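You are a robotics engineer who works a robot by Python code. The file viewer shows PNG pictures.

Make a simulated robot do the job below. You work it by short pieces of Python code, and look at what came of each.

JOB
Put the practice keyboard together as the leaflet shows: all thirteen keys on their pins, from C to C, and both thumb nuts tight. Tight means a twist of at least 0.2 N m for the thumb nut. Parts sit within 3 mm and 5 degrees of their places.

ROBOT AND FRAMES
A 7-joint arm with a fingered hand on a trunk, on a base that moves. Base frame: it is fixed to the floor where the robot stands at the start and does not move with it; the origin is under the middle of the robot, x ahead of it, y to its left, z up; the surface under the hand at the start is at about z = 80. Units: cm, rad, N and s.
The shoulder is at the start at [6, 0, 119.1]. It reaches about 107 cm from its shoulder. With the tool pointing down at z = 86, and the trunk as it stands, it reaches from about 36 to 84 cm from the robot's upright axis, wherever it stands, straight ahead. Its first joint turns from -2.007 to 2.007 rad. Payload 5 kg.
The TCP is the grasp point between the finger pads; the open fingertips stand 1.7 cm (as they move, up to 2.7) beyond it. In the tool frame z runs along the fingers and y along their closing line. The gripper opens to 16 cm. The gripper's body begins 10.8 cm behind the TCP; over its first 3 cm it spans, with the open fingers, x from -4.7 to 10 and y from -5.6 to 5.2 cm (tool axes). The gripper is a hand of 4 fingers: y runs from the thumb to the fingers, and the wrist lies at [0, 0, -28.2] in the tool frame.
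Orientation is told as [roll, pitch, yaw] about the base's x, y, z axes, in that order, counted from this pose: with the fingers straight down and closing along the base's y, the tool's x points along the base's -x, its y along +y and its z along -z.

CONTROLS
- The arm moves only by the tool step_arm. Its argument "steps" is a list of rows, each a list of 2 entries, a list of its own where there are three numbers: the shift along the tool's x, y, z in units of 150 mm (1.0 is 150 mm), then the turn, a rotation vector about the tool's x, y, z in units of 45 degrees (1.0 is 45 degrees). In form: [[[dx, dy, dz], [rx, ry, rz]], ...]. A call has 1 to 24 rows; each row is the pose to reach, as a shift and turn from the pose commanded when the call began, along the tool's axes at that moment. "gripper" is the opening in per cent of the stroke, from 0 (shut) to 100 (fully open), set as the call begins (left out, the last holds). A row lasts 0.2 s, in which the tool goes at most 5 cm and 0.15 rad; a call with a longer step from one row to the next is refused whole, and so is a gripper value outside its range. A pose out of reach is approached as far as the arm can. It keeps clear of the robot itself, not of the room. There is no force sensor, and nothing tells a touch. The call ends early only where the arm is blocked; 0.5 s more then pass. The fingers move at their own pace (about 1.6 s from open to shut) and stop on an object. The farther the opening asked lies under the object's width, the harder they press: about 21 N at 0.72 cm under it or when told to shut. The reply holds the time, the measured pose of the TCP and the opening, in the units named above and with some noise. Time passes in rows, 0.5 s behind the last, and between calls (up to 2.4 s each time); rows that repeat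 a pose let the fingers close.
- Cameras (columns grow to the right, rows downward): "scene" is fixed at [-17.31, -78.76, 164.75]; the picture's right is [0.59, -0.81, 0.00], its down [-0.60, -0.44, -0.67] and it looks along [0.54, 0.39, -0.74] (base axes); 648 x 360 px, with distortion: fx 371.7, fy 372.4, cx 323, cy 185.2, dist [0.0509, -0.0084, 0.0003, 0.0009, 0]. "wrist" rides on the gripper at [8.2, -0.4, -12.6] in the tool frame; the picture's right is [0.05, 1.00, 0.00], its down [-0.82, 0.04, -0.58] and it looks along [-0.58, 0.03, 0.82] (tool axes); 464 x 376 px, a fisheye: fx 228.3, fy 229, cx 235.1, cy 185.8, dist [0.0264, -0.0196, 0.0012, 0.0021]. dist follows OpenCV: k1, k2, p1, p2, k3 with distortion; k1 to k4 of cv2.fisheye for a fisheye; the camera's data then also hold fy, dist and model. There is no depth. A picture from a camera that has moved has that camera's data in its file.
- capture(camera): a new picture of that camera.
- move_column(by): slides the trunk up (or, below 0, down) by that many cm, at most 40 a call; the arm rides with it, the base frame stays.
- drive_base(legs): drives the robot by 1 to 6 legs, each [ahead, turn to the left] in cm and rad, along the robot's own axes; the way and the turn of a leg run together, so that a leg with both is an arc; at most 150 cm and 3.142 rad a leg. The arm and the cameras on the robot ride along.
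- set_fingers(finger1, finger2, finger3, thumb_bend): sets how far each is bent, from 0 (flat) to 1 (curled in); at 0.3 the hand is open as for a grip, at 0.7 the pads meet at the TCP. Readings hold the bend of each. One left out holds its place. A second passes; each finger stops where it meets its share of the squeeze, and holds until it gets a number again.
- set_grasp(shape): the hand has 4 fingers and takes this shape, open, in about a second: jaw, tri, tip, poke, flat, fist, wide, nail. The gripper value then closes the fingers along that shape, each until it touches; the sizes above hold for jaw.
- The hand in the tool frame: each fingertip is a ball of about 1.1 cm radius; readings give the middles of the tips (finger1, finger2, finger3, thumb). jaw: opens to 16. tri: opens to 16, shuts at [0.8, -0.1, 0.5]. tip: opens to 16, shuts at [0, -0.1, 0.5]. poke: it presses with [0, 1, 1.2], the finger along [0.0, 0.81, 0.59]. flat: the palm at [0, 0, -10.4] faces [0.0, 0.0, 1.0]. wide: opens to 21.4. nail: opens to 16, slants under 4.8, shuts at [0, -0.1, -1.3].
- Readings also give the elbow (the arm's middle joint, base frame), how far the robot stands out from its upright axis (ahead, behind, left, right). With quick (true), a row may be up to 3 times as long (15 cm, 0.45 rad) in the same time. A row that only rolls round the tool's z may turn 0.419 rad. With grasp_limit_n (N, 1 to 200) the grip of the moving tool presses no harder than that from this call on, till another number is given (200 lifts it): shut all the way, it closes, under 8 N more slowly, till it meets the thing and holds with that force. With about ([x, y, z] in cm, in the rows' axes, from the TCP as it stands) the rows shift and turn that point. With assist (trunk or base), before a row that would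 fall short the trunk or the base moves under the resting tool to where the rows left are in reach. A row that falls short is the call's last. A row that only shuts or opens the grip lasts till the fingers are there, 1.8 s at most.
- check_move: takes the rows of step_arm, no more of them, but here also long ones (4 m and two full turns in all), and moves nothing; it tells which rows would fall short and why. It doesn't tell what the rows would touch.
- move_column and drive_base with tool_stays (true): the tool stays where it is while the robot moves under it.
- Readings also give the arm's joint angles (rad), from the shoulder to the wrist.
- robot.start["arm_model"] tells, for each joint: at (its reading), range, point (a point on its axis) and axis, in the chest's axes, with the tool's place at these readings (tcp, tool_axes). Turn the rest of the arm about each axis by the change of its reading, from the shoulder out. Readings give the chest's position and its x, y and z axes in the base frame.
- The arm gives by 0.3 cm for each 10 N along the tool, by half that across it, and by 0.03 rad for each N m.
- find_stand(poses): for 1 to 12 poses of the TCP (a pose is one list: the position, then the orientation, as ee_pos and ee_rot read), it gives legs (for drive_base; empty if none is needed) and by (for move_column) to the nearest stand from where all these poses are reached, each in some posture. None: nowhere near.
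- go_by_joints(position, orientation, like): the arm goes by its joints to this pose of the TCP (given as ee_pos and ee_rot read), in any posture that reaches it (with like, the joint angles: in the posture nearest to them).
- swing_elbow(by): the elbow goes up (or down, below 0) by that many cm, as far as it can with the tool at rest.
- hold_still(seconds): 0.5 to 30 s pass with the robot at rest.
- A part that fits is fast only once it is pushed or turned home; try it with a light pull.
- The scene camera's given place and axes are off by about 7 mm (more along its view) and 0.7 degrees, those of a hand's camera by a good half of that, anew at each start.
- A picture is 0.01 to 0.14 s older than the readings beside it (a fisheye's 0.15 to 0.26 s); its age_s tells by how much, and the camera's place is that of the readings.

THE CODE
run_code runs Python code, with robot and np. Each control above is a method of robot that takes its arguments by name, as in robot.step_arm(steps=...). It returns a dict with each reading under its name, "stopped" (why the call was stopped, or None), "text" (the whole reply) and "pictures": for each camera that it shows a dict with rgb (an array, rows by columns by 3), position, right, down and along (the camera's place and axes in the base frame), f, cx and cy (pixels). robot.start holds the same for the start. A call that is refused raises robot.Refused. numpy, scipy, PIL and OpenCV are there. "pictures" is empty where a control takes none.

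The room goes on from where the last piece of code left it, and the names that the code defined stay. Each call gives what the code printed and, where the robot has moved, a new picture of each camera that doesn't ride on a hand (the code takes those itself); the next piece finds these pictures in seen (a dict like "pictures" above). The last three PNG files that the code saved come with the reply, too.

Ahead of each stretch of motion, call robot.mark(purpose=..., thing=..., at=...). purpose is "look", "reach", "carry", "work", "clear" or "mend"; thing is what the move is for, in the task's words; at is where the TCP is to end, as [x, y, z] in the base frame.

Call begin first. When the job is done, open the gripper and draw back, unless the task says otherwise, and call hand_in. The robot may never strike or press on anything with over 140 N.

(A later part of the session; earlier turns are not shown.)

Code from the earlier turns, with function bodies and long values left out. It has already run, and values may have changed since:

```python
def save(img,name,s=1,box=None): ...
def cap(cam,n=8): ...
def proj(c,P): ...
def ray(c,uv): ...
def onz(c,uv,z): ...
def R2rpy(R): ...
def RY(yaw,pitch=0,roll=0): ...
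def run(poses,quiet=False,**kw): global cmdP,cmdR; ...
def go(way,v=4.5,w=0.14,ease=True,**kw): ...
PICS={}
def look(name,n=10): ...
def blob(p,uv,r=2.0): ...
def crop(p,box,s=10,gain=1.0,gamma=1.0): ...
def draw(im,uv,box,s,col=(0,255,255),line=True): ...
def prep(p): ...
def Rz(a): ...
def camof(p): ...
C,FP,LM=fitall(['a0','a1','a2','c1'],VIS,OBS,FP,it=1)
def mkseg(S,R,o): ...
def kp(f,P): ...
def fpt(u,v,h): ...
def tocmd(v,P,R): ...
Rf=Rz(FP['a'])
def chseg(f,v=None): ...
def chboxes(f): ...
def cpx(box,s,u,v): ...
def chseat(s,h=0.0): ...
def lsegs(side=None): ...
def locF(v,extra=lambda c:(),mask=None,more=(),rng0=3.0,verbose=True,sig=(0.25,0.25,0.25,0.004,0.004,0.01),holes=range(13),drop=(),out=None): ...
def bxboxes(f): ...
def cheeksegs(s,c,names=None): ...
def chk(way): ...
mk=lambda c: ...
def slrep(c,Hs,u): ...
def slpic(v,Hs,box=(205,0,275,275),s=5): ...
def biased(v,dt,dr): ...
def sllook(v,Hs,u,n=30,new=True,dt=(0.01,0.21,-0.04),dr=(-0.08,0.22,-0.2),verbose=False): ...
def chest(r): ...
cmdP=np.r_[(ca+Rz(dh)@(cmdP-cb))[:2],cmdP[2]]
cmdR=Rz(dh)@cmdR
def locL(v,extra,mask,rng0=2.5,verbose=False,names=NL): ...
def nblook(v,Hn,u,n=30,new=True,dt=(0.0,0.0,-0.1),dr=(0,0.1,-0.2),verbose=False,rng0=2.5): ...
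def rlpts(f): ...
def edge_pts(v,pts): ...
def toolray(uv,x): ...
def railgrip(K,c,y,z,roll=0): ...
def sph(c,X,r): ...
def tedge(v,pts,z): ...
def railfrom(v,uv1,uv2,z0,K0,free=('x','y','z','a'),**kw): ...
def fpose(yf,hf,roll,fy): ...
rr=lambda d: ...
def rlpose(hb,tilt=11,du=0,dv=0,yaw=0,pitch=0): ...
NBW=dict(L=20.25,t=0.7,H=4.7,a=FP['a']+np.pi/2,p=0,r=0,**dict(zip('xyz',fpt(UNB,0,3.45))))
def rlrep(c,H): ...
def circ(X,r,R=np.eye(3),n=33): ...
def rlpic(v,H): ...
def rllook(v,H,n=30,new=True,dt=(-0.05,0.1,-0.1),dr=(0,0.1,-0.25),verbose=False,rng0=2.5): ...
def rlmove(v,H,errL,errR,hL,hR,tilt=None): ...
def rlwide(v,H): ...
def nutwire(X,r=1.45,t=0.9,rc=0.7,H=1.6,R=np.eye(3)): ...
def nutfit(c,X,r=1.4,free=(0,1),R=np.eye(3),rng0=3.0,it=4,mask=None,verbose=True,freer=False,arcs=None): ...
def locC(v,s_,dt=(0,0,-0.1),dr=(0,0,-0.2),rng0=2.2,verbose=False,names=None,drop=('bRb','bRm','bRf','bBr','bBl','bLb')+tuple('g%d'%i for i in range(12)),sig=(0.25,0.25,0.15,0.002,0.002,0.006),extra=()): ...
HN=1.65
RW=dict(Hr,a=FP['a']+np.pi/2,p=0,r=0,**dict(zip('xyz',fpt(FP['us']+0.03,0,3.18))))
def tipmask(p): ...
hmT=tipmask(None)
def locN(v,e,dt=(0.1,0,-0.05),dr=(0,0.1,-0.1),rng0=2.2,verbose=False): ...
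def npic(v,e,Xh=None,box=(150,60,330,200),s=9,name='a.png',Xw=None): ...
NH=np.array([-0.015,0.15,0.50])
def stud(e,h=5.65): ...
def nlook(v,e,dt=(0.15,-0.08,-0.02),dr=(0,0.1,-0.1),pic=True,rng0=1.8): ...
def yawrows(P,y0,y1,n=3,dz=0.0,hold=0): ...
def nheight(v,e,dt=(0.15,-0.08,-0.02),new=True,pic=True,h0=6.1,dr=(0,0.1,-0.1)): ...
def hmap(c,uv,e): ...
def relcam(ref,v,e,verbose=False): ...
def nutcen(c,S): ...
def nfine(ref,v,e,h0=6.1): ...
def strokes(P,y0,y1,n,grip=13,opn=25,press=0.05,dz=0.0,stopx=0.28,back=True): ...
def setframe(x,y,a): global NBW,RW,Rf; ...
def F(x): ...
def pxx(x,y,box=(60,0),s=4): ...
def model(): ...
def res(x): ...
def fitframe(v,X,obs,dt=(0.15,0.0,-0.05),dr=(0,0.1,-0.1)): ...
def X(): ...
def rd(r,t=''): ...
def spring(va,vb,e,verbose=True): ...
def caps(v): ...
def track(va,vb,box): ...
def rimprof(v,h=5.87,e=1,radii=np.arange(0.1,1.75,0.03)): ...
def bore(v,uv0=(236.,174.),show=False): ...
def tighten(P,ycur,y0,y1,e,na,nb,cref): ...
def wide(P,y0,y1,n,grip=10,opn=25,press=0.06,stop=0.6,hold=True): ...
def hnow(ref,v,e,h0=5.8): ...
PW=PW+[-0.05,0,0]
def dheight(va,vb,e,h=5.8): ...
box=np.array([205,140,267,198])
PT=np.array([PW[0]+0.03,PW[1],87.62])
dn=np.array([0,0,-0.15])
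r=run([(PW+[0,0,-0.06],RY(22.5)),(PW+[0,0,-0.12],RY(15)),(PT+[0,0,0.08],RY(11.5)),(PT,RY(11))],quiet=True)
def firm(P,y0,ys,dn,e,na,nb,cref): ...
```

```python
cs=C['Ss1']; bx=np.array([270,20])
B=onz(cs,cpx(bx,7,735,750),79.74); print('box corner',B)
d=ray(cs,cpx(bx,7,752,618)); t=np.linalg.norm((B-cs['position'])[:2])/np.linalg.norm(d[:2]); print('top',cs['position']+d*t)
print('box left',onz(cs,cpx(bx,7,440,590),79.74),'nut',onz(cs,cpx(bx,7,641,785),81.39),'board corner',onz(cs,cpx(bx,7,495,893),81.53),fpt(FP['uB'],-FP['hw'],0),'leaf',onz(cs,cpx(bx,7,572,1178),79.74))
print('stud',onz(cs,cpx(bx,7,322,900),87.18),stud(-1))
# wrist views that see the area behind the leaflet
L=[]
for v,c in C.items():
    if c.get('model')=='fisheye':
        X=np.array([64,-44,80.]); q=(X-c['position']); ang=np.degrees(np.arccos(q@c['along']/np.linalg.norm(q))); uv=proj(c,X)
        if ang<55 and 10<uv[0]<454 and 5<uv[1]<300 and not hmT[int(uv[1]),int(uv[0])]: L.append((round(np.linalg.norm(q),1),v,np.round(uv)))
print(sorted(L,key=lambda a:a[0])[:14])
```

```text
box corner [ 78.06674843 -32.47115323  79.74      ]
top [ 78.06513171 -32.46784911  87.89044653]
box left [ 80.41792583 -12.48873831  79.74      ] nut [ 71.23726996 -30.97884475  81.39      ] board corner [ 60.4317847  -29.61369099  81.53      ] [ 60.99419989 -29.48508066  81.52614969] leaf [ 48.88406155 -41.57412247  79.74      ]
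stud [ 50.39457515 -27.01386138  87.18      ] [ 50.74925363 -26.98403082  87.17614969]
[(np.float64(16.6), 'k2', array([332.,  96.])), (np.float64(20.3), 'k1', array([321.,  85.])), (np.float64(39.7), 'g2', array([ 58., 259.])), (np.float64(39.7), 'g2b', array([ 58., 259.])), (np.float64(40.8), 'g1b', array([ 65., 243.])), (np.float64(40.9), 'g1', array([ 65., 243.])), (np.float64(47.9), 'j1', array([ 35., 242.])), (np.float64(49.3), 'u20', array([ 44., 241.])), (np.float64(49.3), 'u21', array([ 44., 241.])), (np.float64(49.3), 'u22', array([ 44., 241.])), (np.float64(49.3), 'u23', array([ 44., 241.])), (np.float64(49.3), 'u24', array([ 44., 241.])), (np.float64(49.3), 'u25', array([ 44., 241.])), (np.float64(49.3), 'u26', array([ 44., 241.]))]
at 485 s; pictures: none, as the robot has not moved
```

```python
c=C['k2']; im=crop(c,np.array([0,0,464,376]),3,1.4,0.75); bx0=np.array([0,0,464,376])
for x in range(45,85,5): draw(im,proj(c,np.c_[np.full(30,x),np.linspace(-55,-25,30),np.full(30,79.74)]),bx0,3,(0,255,255) if x!=60 else (255,0,0))
for y in range(-55,-24,5): draw(im,proj(c,np.c_[np.linspace(45,80,30),np.full(30,y),np.full(30,79.74)]),bx0,3,(0,255,255) if y!=-40 else (255,0,0))
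save(im,'a.png'); print(c['tP'],np.degrees(R2rpy(c['tR'])))
```

```text
[ 59.45424955 -36.68779336  82.00759429] [  1.54698605   0.17188734 170.91331029]
at 485 s; pictures: a.png
```

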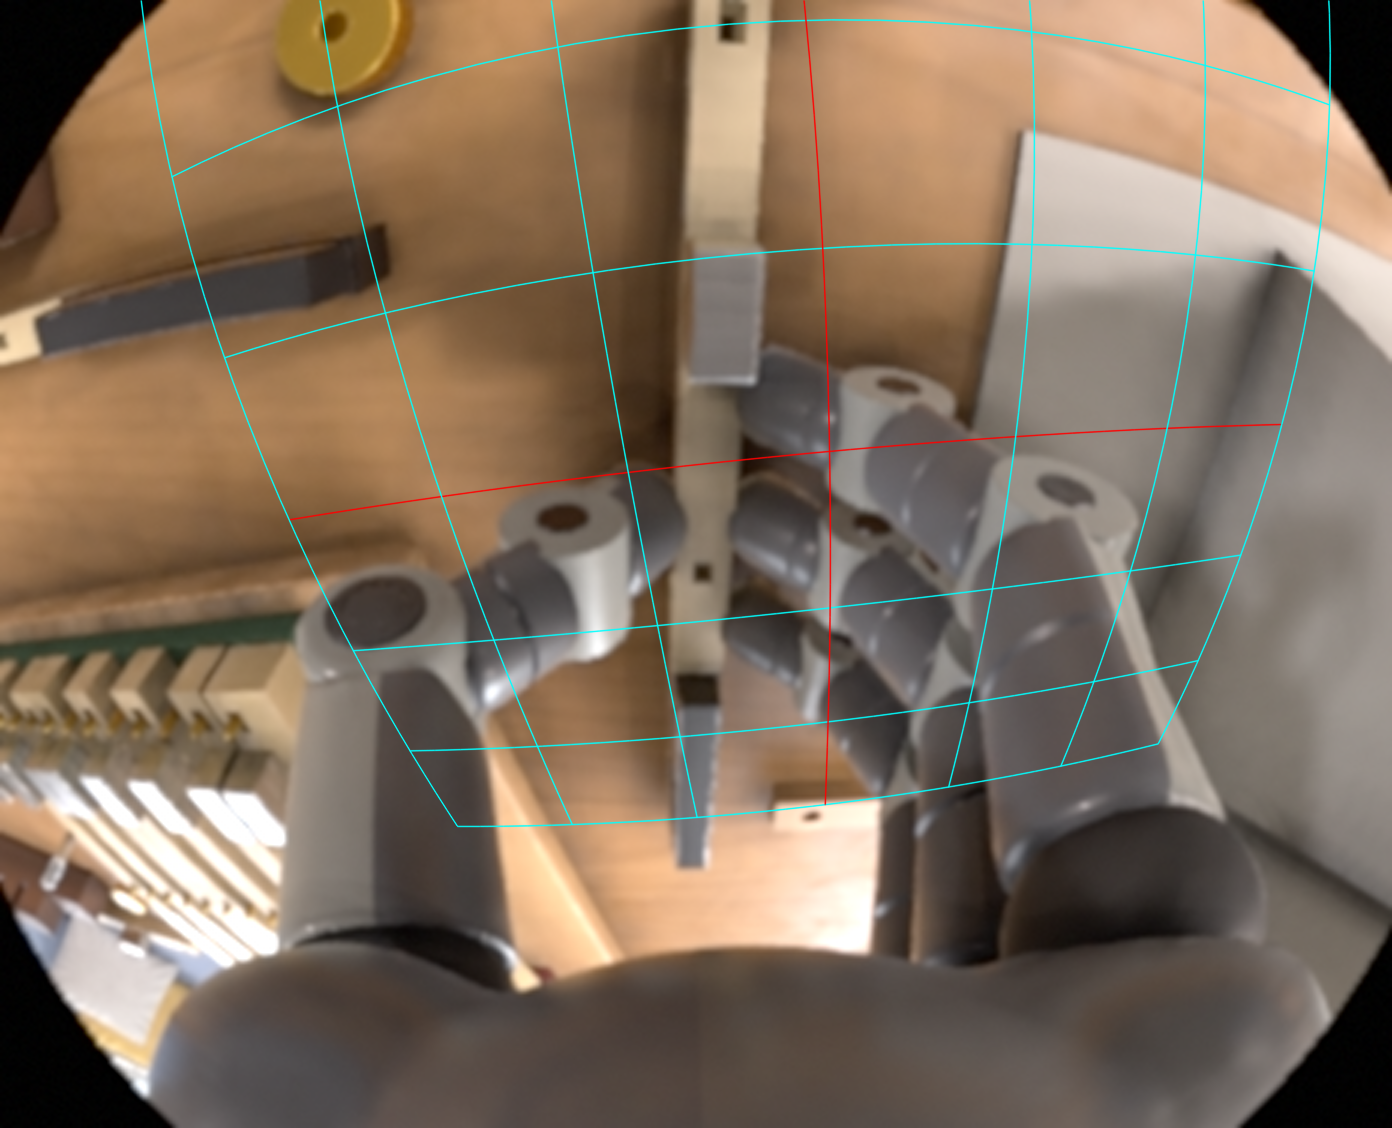

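```python
N2=np.array([71.3,-31.05,81.39]); YN=177
P0=cmdP.copy(); Hv=np.array([N2[0],N2[1],84.6])
way=[(P0+[0,0,2.5],RY(-14.2)),(P0+[1.0,-1.0,6.0],RY(-30)),(np.array([58,-13,95.]),RY(-80)),(np.array([64.5,-22,94.]),RY(-135)),(np.array([69.5,-28.8,90.5]),RY(-175)),(Hv+[0,0,1.8],RY(YN-360)),(Hv,RY(YN-360))]
if chk(way):
    robot.mark(purpose='reach',thing='right thumb nut',at=[N2[0],N2[1],81.65])
    r=go(way,v=[2,3,4.5,4.5,4,3,2],gripper=29)
    p=look('v1',20); c=camof(p); C['v1']=c
    im=crop(c,np.array([130,60,350,260]),5,1.4,0.75)
    for w_ in nutwire(N2): draw(im,proj(c,w_),np.array([130,60,350,260]),5)
    save(im,'a.png')
```

```text
every row is in reach
fingertips at the last pose, as now bent (base frame): [[73.5, -43.0, 85.9], [71.0, -33.8, 84.2], [67.5, -42.8, 86.0], [71.3, -27.2, 84.4]]
t 490.6 pos [71.13, -30.7, 84.75] rot [-6.0000e-02 -2.3000e-01  1.7716e+02] open 4.77 stop None | err [-0.17  0.35  0.15] [0.07 0.23 0.16] q [-0.356, 1.244, -0.705, 1.082, 0.431, 1.257, 0.511]
at 491 s; pictures: scene, a.png
```

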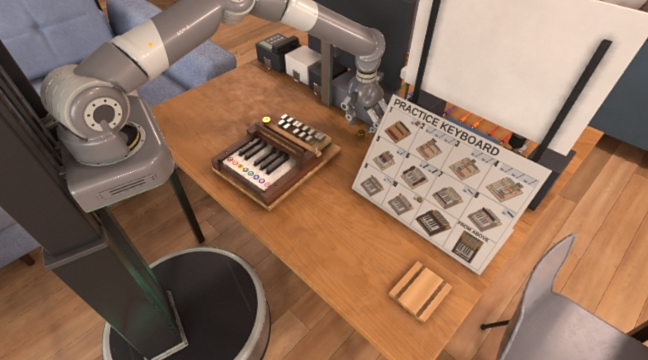

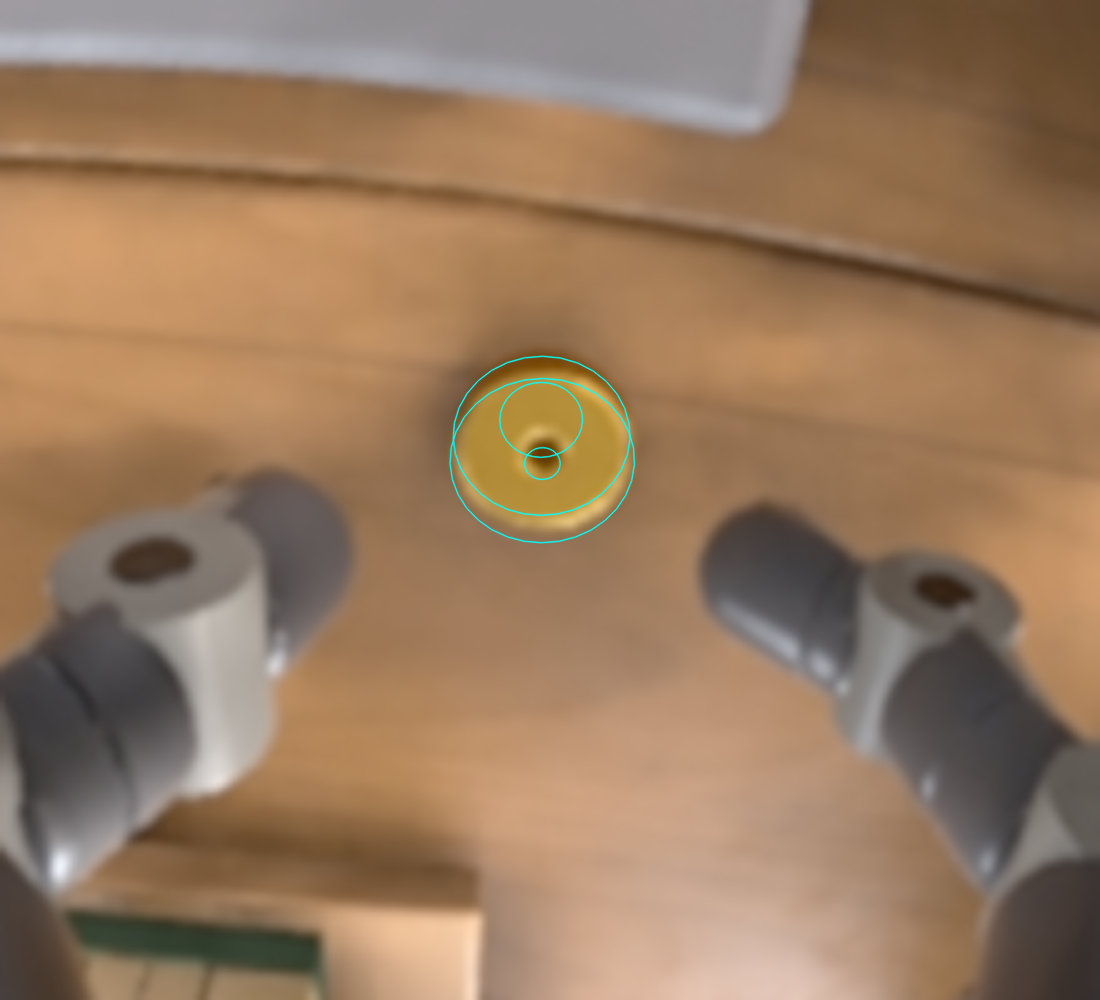

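```python
biased('v1',np.array([0,0,-0.1]),np.zeros(3)); c=camof(PICS['v1']); C['v1']=c; p=PICS['v1']; prep(p)
b=blob(p,blob(p,cpx((130,60),5,543,453),5.0),4.5); Xn=onz(c,b,81.39); print(b,Xn,c['tP'])
Rg=RY(YN); Pt=Xn-Rg@NH*[1,1,0]; Pt[2]=79.74+2.0
Pc,Rc=tocmd('v1',Pt,Rg); print(Pc,np.degrees(R2rpy(Rc)))
Pc[2]-=0.05
r=go([(Pc+[0,0,1.2],Rg),(Pc,Rg)],v=[1.2,0.7],gripper=24)
p=look('v2',20); biased('v2',np.array([0,0,-0.1]),np.zeros(3)); c=camof(p); C['v2']=c; prep(p)
b=blob(p,blob(p,np.array([235.5,173]),6.0),5.5); Xn=onz(c,b,81.39); print(b,Xn,'in tool',np.round(c['tR'].T@(Xn-c['tP']),2))
bx=np.array([170,120,300,220]); im=crop(c,bx,8,1.4,0.75)
for w_ in nutwire(Xn): draw(im,proj(c,w_),bx,8)
save(im,'a.png')
```

```text
[238.50702391 150.47045493] [ 71.50551325 -31.08824173  81.39      ] [ 71.13512635 -30.68123017  84.62415644]
[ 71.69321674 -31.30800217  81.71584356] [5.66618155e-02 2.29340677e-01 1.76841678e+02]
t 492.1 pos [71.42, -30.91, 81.78] rot [-6.0000e-02 -1.1000e-01  1.7716e+02] open 3.83 stop None | err [-0.27  0.4   0.11] [0.06 0.11 0.16] q [-0.337, 1.3, -0.689, 1.035, 0.45, 1.229, 0.527]
[234.13482472 174.82997493] [ 71.52603743 -31.03105927  81.39      ] in tool [0.02 0.07 0.3 ]
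at 492 s; pictures: scene, a.png
```

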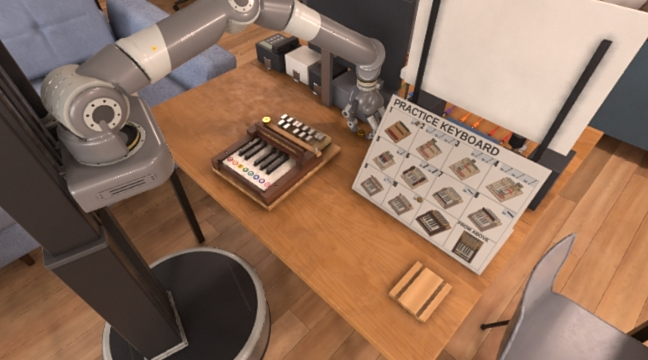

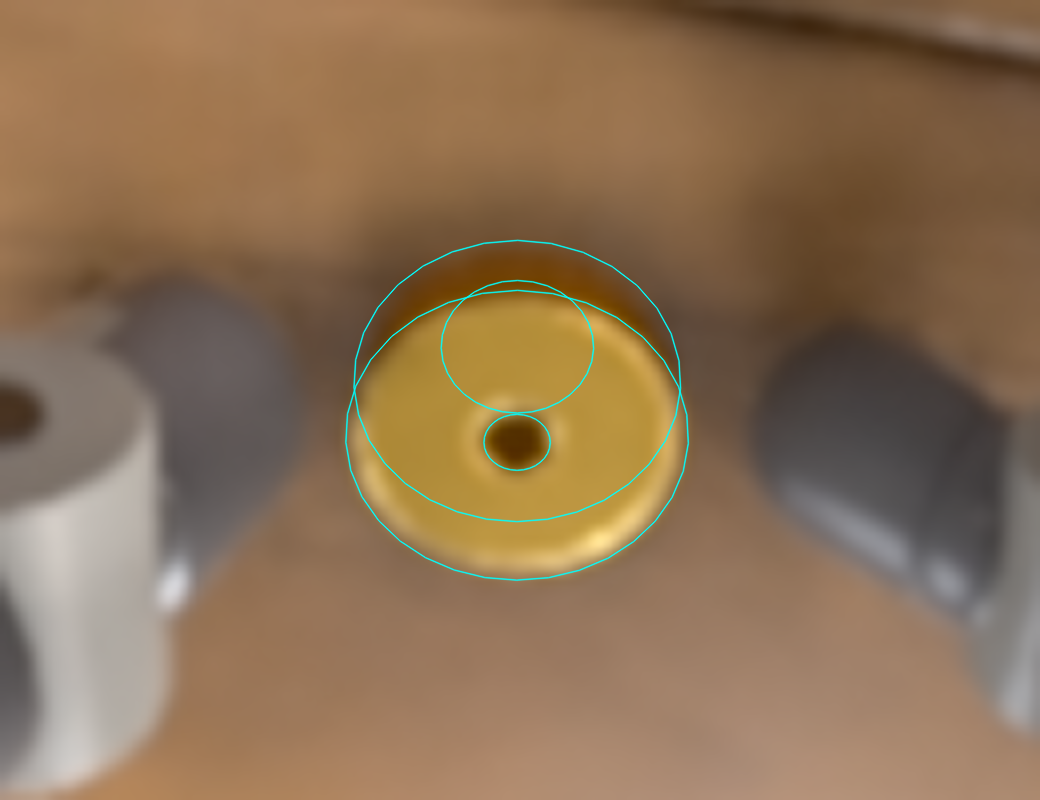

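```python
P0=cmdP.copy()
r=run([(P0,Rg)]*3,gripper=0,grasp_limit_n=15,quiet=True); rd(r,'pinch')
robot.mark(purpose='carry',thing='right thumb nut',at=stud(-1,6.7).tolist())
r=run([(P0+[0,0,z],Rg) for z in (0.5,1.3,2.3,3.0)],quiet=True); rd(r,'lift')
p=look('v3',20); c=camof(p); C['v3']=c; prep(p)
b=blob(p,blob(p,np.array([235.5,173]),6.0),5.5); print(b,toolray(b,0.0))
im=crop(c,bx,8,1.4,0.75)
for w_ in nutwire(c['tP']+c['tR']@NH): draw(im,proj(c,w_),bx,8)
c4=C['u4']; im2=crop(c4,bx,8,1.4,0.75)
for w_ in nutwire(c4['tP']+c4['tR']@NH): draw(im2,proj(c4,w_),bx,8)
save(np.hstack([im,im2]),'a.png')
```

```text
pinch 493.4 err [-0.29  0.4   0.07] [-0.06 -0.11  0.16] open 2.4 [-0.02  1.98  0.53] [-0.07 -2.41  0.29] None
lift 494.7 err [-0.07  0.33  0.14] [-0.06 -0.11  0.16] open 2.39 [-0.02  1.98  0.53] [-0.07 -2.41  0.29] None
[234.73543967 175.86510039] [0.         0.11522287 0.20588832]
at 495 s; pictures: scene
```

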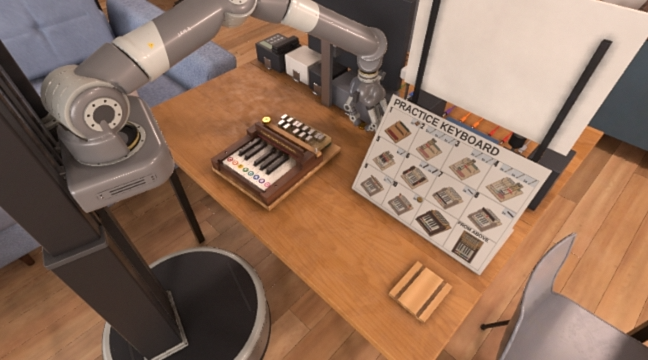

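```python
bx=np.array([195,135,280,215]); look('v3',40); c=camof(PICS['v3']); C['v3']=c; prep(PICS['v3'])
NH2=np.array([0,0.115,0.206])
im=crop(c,bx,10,1.4,0.75)
for w_ in nutwire(c['tP']+c['tR']@NH2,1.38,0.85,0.78,HN): draw(im,proj(c,w_),bx,10)
c4=C['u4']; im2=crop(c4,bx,10,1.4,0.75)
for w_ in nutwire(c4['tP']+c4['tR']@NH,1.38,0.85,0.78,HN): draw(im2,proj(c4,w_),bx,10)
save(np.hstack([im,im2]),'c.png')
print(blob(PICS['u4'],blob(PICS['u4'],np.array([235.5,173]),6.0),5.5),PICS['u4']['tips'])
```

```text
[234.69312015 173.17192034] [[ 3.030e+00  1.050e+01  4.000e-02]
 [-1.400e-01  1.990e+00  6.100e-01]
 [-2.980e+00  1.043e+01  7.000e-02]
 [ 1.000e-02 -2.260e+00  4.600e-01]]
at 495 s; pictures: c.png
```

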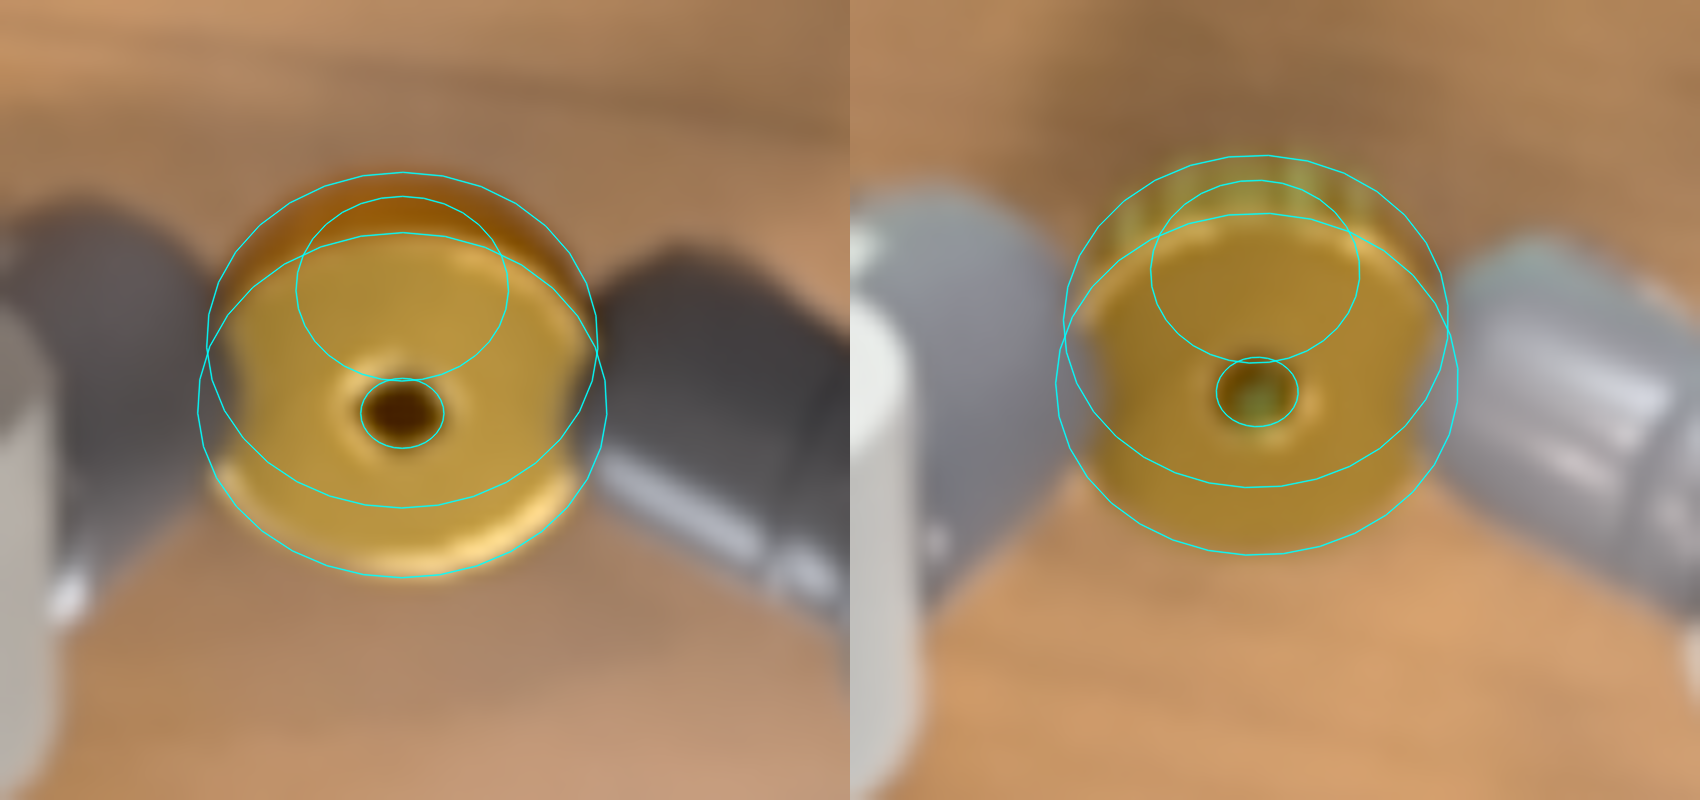

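```python
NH1=NH.copy(); NH=NH2.copy()
a0=np.degrees(FP['a']); YS=180+a0+20; Rs_=RY(YS); print(a0,YS)
Ph=stud(-1,5.65+0.7+HN)-Rs_@NH-np.array([-0.15,0.35,0.05])
way=[(np.array([70.0,-29.3,88.3]),RY(180)),(np.array([65,-27.3,90.6]),RY(184)),(np.array([56,-27.1,90.9]),RY(191)),(Ph+[0.8,0,0.7],RY(YS-1)),(Ph,Rs_)]
if chk(way):
    r=go(way,v=[3,4,4,3,1.5])
    p=look('v4',30); biased('v4',np.array([0.1,0,-0.1]),np.zeros(3)); c=camof(p); C['v4']=c
    save(npic('v4',-1,NH,(100,30,400,330),4,None),'a.png')
```

```text
-3.515455674339017 196.48454432566098
every row is in reach
fingertips at the last pose, as now bent (base frame): [[56.2, -35.2, 89.5], [51.2, -28.9, 89.4], [50.7, -37.6, 89.7], [50.0, -24.6, 89.6]]
t 497.0 pos [50.79, -27.08, 89.9] rot [  -0.34    0.23 -163.64] open 2.36 stop None | err [-0.08  0.14  0.22] [ 0.39 -0.12 -0.12] q [-0.459, 0.745, -0.663, 1.941, 0.496, 0.82, 0.023]
at 497 s; pictures: scene, a.png
```

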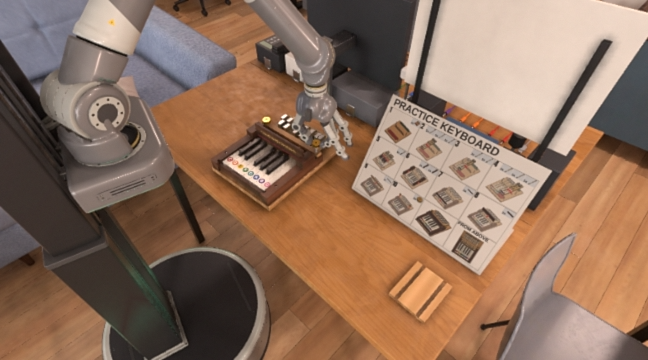

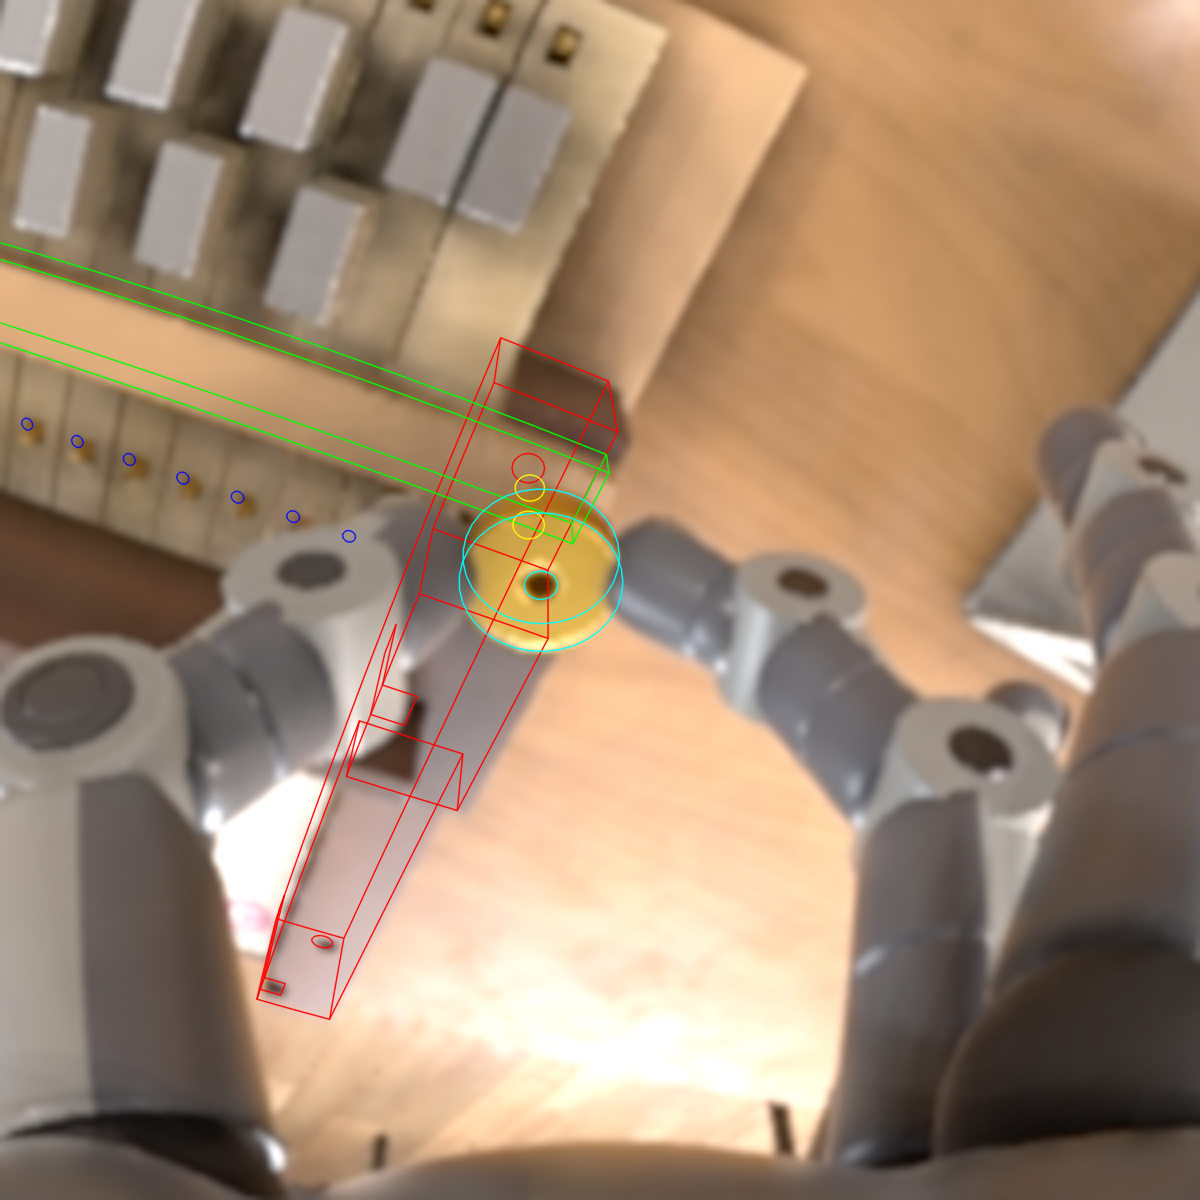

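```python
print(list(lsegs().keys())); print(list(chseg(chseat(1)).keys()))
b=(100,30)
obs=np.array([pxx(*q,box=b,s=4) for q in [(32,432),(83,449),(136,467),(190,486),(245,505),(809,70),(563,45),(493,18),(325,942)]])
def X():
    f=chseat(1)
    return np.array([*[fpt(0,FP['v0']-i*FP['pitch'],2.85) for i in (5,6,7,8,9)],fpt(FP['uB'],-FP['hw'],0),*[fpt(FP['ub'],FP['v0']-i*FP['pitch'],2.85) for i in (12,11)],kp(f,np.array([[f['ud'],0,f['hf']]]))[0]])
print(np.round(proj(C['v4'],X())-obs,1))
```

```text
['bRb', 'bRm', 'bRf', 'bLb', 'bLm', 'bLf', 'bBr', 'bBl', 'bF', 'g0', 'g1', 'g2', 'g3', 'g4', 'g5', 'g6', 'g7', 'g8', 'g9', 'g10', 'g11']
['lI', 'lO', 'lB', 'tB', 'tB0', 'tF', 'tF0', 'tO', 'tI1', 'tI2', 's0', 's1', 'sD', 'v0', 'v1', 'sB', 'fF', 'bB', 'bF', 'vBI', 'vBO', 'vFI', 'vFO', 'v1I', 'v1O', 'v2I', 'v2O', 'f0', 'f1', 'fD', 'w0', 'w1', 'fI0', 'fO0', 'fI1', 'fO1', 'fI2', 'fO2', 'bI0', 'bO0', 'bI1', 'bO1', 'bI2', 'bO2', 'bI3', 'bO3', 'bI4', 'bO4']
[[-13.3  -6.2]
 [-14.1  -6.3]
 [-14.8  -6.5]
 [-15.3  -6.7]
 [-15.7  -6.8]
 [ -3.2  -3.9]
 [ -3.6  -3.7]
 [ -3.5  -3.6]
 [ -0.8  -0.2]]
at 497 s; pictures: none, as the robot has not moved
```

```python
def X():
    f=chseat(1)
    return np.array([*[fpt(0,FP['v0']-i*FP['pitch'],2.85) for i in (6,7,8,9,10)],fpt(FP['uB'],-FP['hw'],0),*[fpt(FP['ub'],FP['v0']-i*FP['pitch'],2.85) for i in (12,11)],kp(f,np.array([[f['ud'],0,f['hf']]]))[0]])
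FP_1=dict(FP)
c=fitframe('v4',X,obs,dt=(0,0,-0.1),dr=(0,0,0))
def locR(v,dt=(0,0,-0.1),dr=(0,0,0),rng0=2.0,verbose=False):
    biased(v,np.array(dt,float),np.array(dr,float)); c0=camof(PICS[v]); Rw=Rz(FP['a'])
    gaps=list(mkseg([('q%d'%j,[-0.9,FP['v0']-(j+0.5)*FP['pitch'],2.89],[0.9,FP['v0']-(j+0.5)*FP['pitch'],2.89],'r',3) for j in range(3,12)]+[('z11',[4.9,FP['v0']-11.5*FP['pitch'],2.89],[6.5,FP['v0']-11.5*FP['pitch'],2.89],'r',3)],Rw,fpt(0,0,0)).items())
    m=hmT.copy(); m[148:196,211:260]=True
    return locF(v,extra=lambda c:[(RW,bxboxes(RW)),(NBW,bxboxes(NBW)),(chseat(1),chboxes(chseat(1)))][:2],mask=m,rng0=rng0,drop=[k for k in lsegs() if k not in('bRb','bBr')],more=gaps+cheeksegs(1,c0,('lB','tO','tF','fO0','fO1','fO2','fF')),sig=(0.3,0.3,0.1,0.002,0.002,0.006),verbose=verbose,holes=range(13))
c=locR('v4',verbose=True)
print('nut-stud',np.round(Rf.T@(c['tP']+c['tR']@NH-stud(-1,5.65+HN)),3))
im=npic('v4',-1,NH,(100,30,320,290),6,None); bxx=np.array((100,30,320,290))
for i in range(13): draw(im,proj(c,circ(fpt(FP['ub'],FP['v0']-i*FP['pitch'],2.85),0.15)),bxx,6,(0,0,255))
draw(im,proj(c,np.array([fpt(u,-FP['hw'],0) for u in np.linspace(0,FP['uB'],12)]+[fpt(FP['uB'],-10,0)])),bxx,6,(255,255,0))
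save(im,'a.png')
```

```text
[ 47.906 -16.128  -0.071] -4.047026485153064 [ 0.7 -0.5  0.5 -0.3  0.2 -0.1  0.1 -0.1  0.   0.1 -0.8  0.1 -0.3  0.1
  0.  -0.1 -0.4  0.8]
 bRb -0.04/0.11(8) bBr -0.09/0.11(4) q3 -0.46/0.07(3) q4 - q5 -0.06/0.06(3) q6 0.03/0.13(3) q7 -0.06/0.07(3) q8 0.04/0.04(3) q9 0.15/0.09(2) q10 0.54/0.00(1) q11 - z11 0.27/0.07(2) c+1lB - c+1tF - c+1tO - c+1fF - c+1fO0 - c+1fO1 - c+1fO2 -
pts [[0.67, -0.17], [0.36, 1.32], [0.06, -0.73], [-0.08, -0.29], [-0.03, -0.67], [-0.03, -0.34]]
v4 true-cmd [-0.108  0.191  0.005] [ 0.49 -0.08 -0.24] true-read [-0.061  0.03  -0.023] [ 0.1   0.04 -0.11] sd [0.025 0.021 0.031] [0.14 0.12 0.1 ]
nut-stud [0.352 0.118 0.654]
at 497 s; pictures: a.png
```

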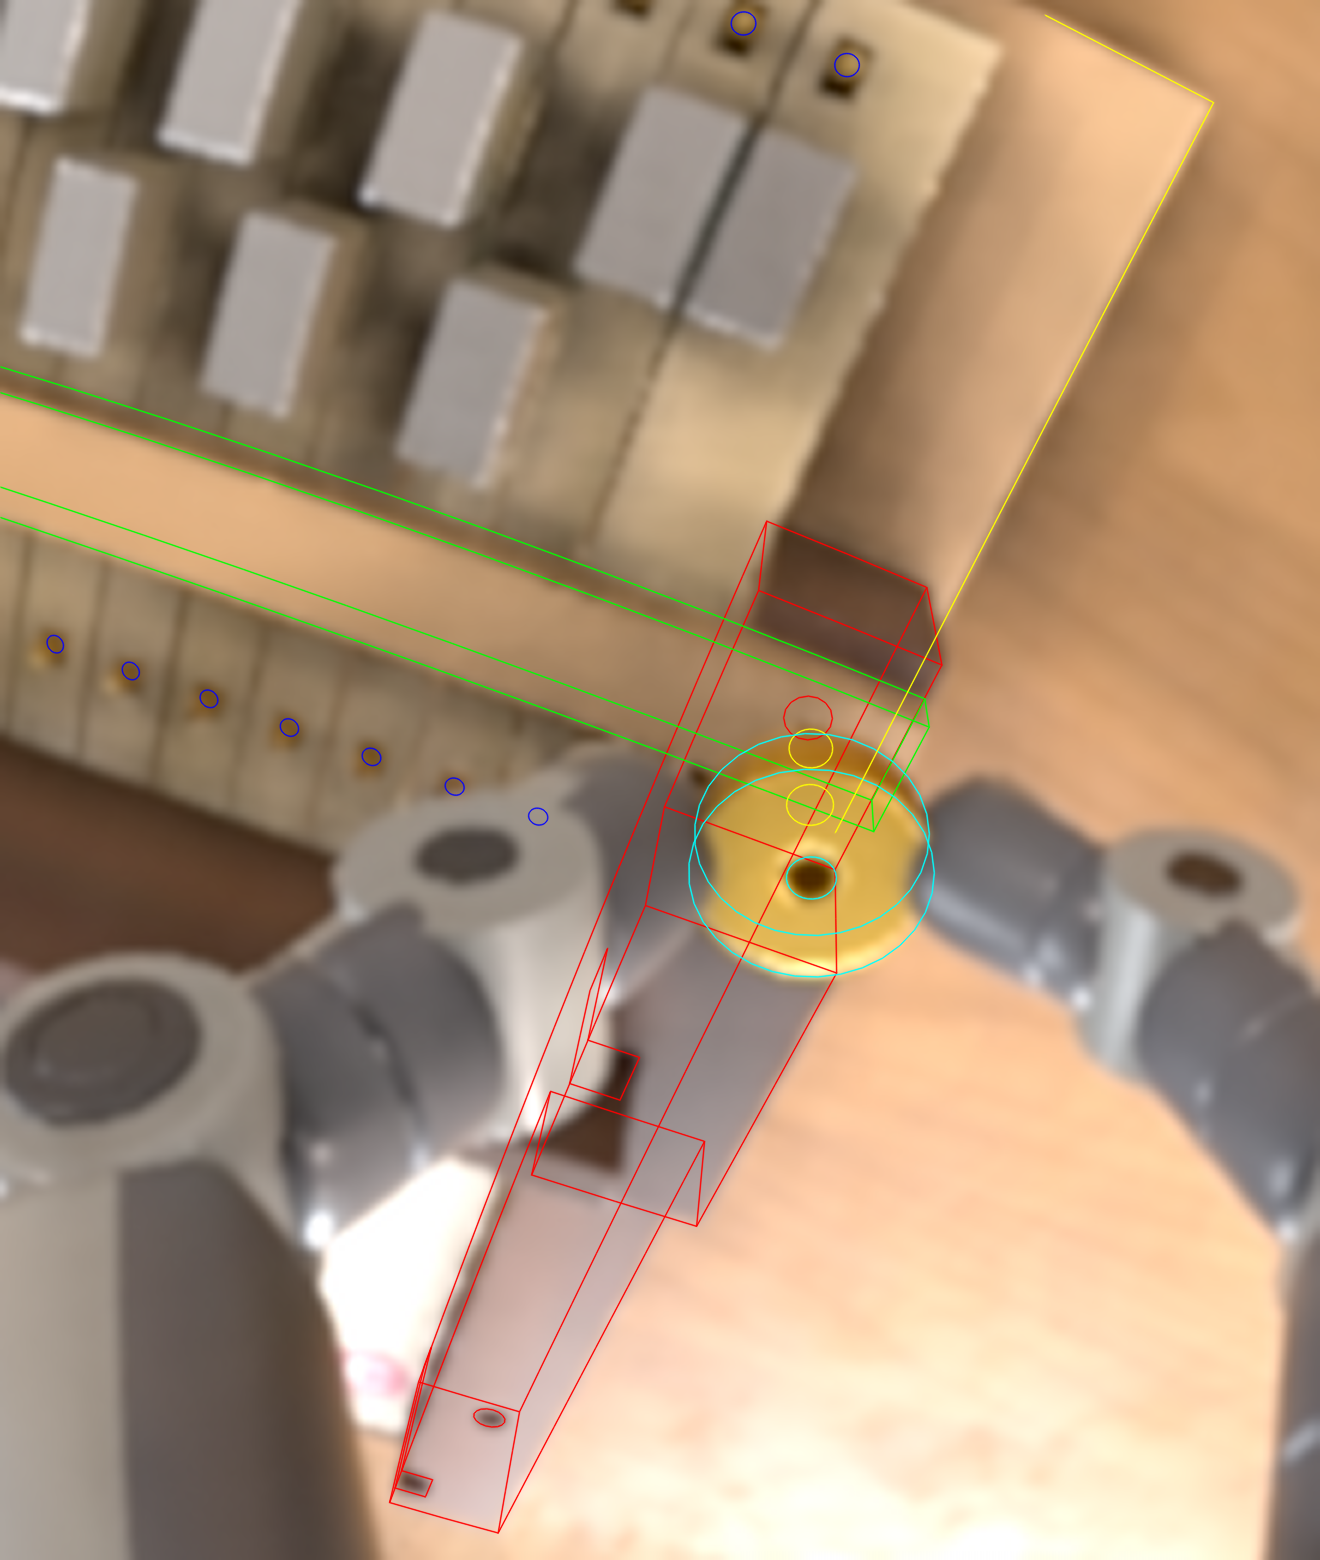

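```python
def rlook(v,pic=True,box=(170,100,300,220),s=9):
    p=look(v,30); prep(p); c=locR(v); d=Rf.T@(c['tP']+c['tR']@NH-stud(-1,5.65+HN)); b=blob(p,blob(p,np.array([235.,175.5]),6.0),5.5)
    print('nut-stud',np.round(d,3),'bore px',np.round(b,2),'tips',p['tips'][[1,3]].tolist())
    if pic: save(np.hstack([npic(v,-1,NH,box,7,None),crop(c,np.array(box),7,1.5,0.75)]),'a.png')
    return d
Pn=cmdP+Rf@np.array([-0.35,-0.12,-0.38])
r=run([(cmdP+(Pn-cmdP)*[0.7,0.7,0.4],Rs_),(Pn,Rs_),(Pn,Rs_)],quiet=True); rd(r)
d=rlook('v5')
```

```text
497.7 err [-0.2   0.29  0.17] [-0.34  0.11 -0.24] open 2.36 [-0.02  1.98  0.53] [-0.07 -2.41  0.29] None
v5 true-cmd [-0.103  0.194  0.04 ] [ 0.43  0.02 -0.32] true-read [ 0.02  -0.101  0.048] [ 0.07  0.03 -0.08] sd [0.024 0.018 0.03 ] [0.12 0.12 0.1 ]
nut-stud [0.006 0.001 0.309] bore px [234.73 175.98] tips [[-0.02, 1.98, 0.53], [-0.07, -2.41, 0.29]]
at 498 s; pictures: scene, a.png
```

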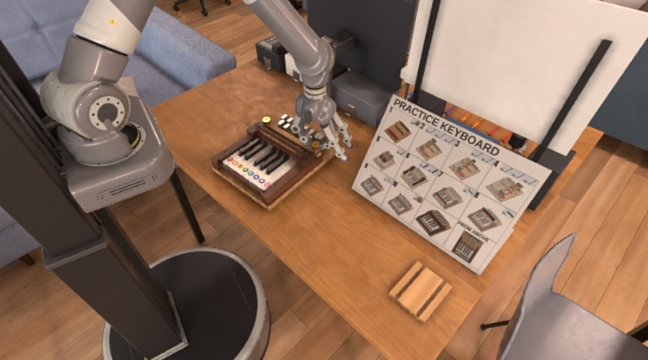

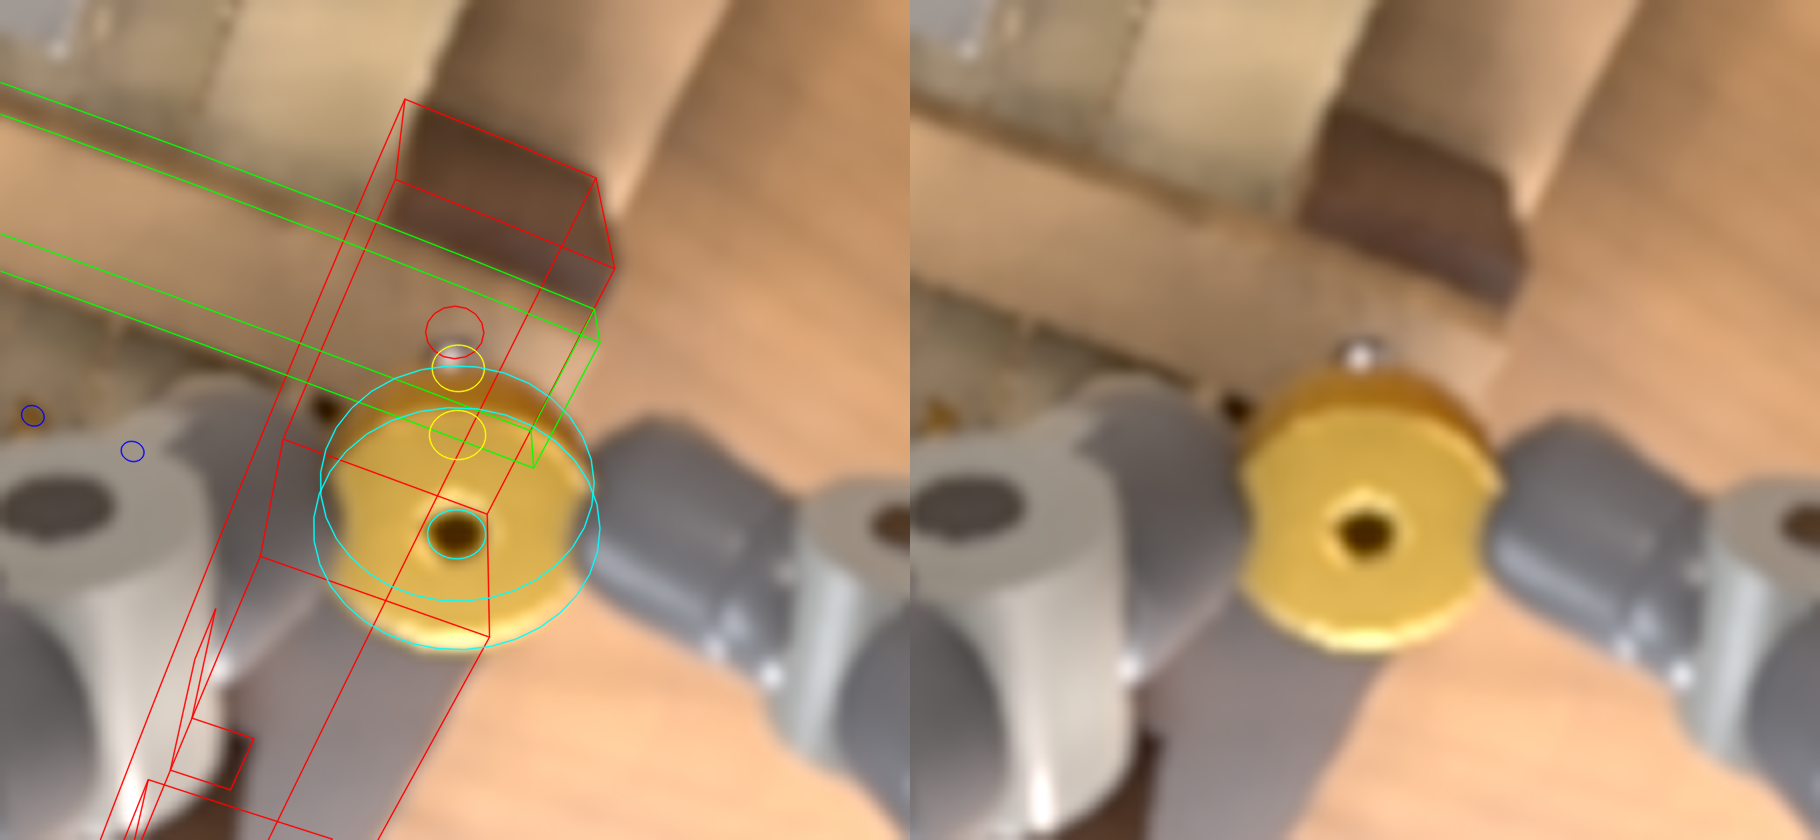

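```python
P0=cmdP.copy()
r=run([(P0+[0,0,-z],Rs_) for z in (0.2,0.4,0.6,0.8,0.85)],quiet=True); rd(r)
d=rlook('v6')
```

```text
498.8 err [-0.08  0.13  0.2 ] [-0.34  0.11 -0.24] open 2.36 [-0.02  1.98  0.53] [-0.07 -2.41  0.29] None
v6 true-cmd [-0.101  0.239  0.076] [ 0.44  0.02 -0.4 ] true-read [-0.022 -0.006  0.004] [ 0.08  0.04 -0.17] sd [0.023 0.017 0.029] [0.12 0.12 0.11]
nut-stud [ 0.005  0.046 -0.505] bore px [234.89 176.06] tips [[-0.02, 1.98, 0.53], [-0.07, -2.41, 0.29]]
at 499 s; pictures: scene, a.png
```

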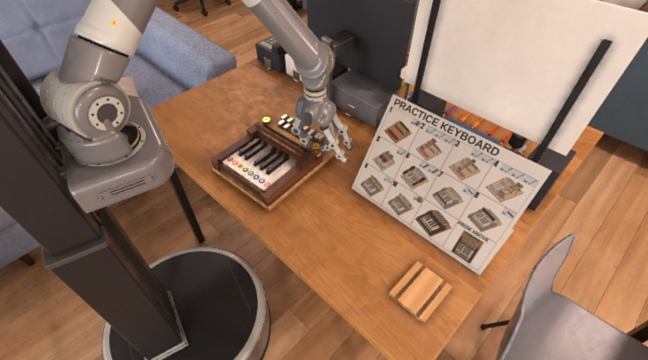

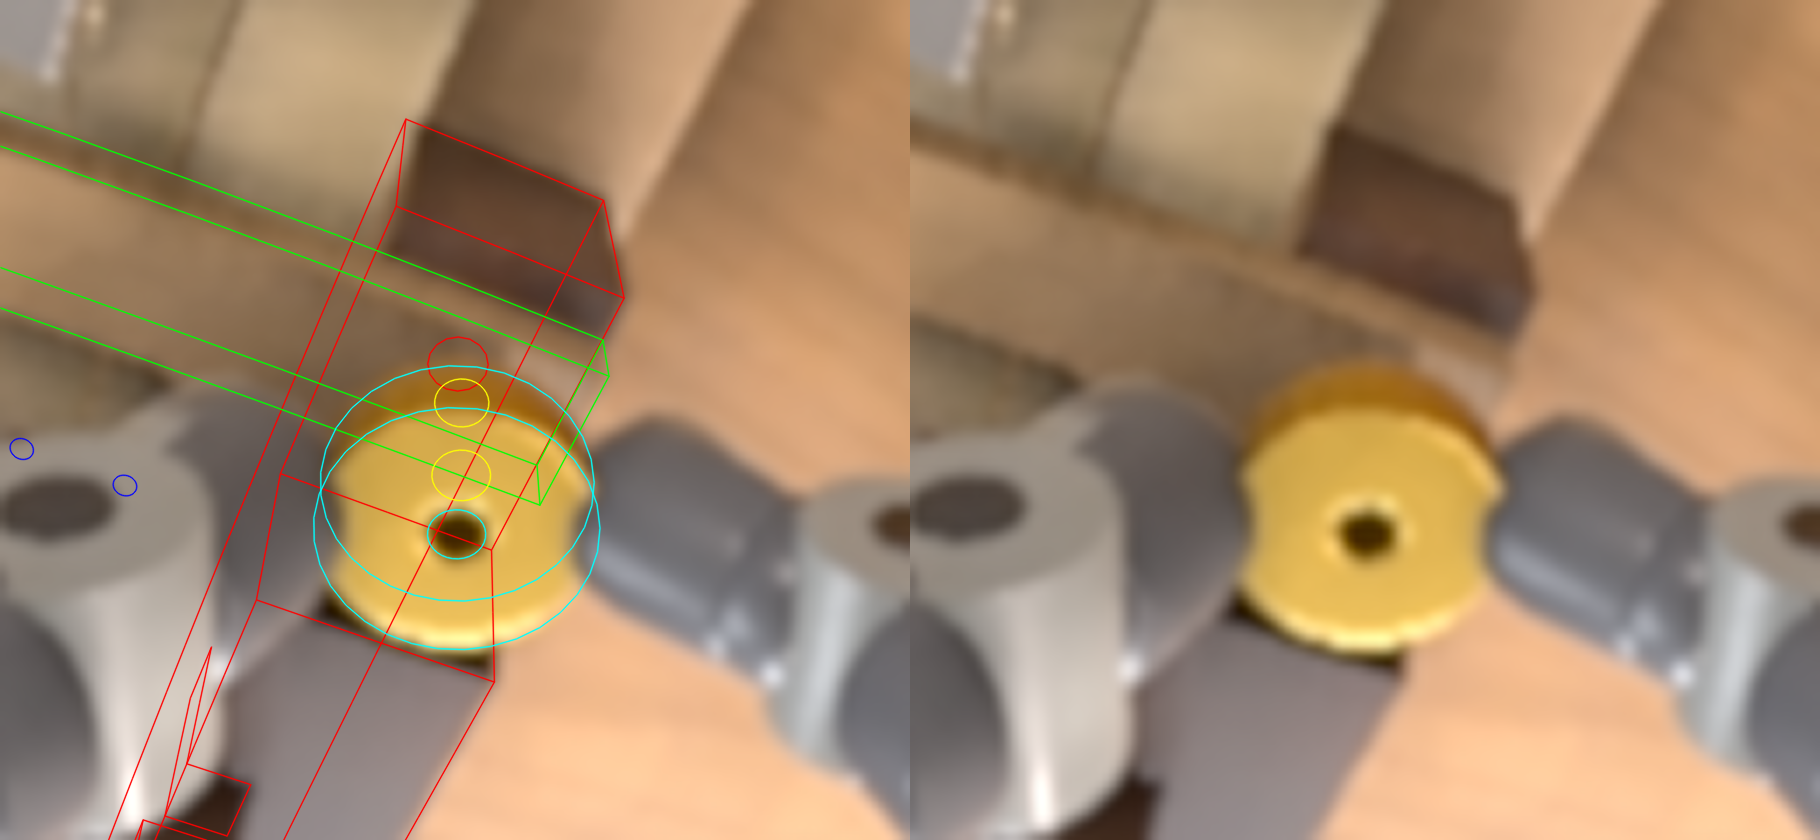

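```python
print('leaflet corner',onz(C['v4'],pxx(968,607,box=(100,30),s=4),79.95))
Y0,Y1=203.0,142.5
P0=cmdP+Rf@np.array([0,-0.03,0]); PR=np.array([P0[0],P0[1],87.8])
robot.mark(purpose='work',thing='right thumb nut',at=PR.tolist())
rows=[(P0+[0,0,-0.25],RY(199)),(P0+[0,0,-0.48],RY(202)),(PR+[0,0,0.03],RY(Y0)),(PR,RY(Y0-5))]+[(PR+[0,0,-0.02],RY(y)) for y in (183,165,149,Y1+1,Y1)]
r=run(rows,quiet=True); rd(r)
p=look('v7',30); prep(p); c=locR('v7'); print(np.round(Rf.T@(c['tP']+c['tR']@NH-stud(-1,0)),3),blob(p,blob(p,np.array([235.,175.5]),6.0),5.5))
save(npic('v7',-1,NH,(100,30,400,330),4,None),'a.png')
```

```text
leaflet corner [ 48.85549014 -42.13856005  79.95      ]
 500.8 err [-0.13  0.15  0.44] [-0.29 -0.06  0.34] open 2.41 [-0.02  1.98  0.53] [-0.07 -2.41  0.29] None
v7 true-cmd [0.043 0.355 0.275] [ 0.26 -0.13  0.43] true-read [0.106 0.17  0.004] [ 0.  -0.   0.1] sd [0.03  0.031 0.1  ] [0.11 0.11 0.21]
[0.038 0.153 6.322] [235.03295211 175.92144383]
at 501 s; pictures: scene, a.png
```

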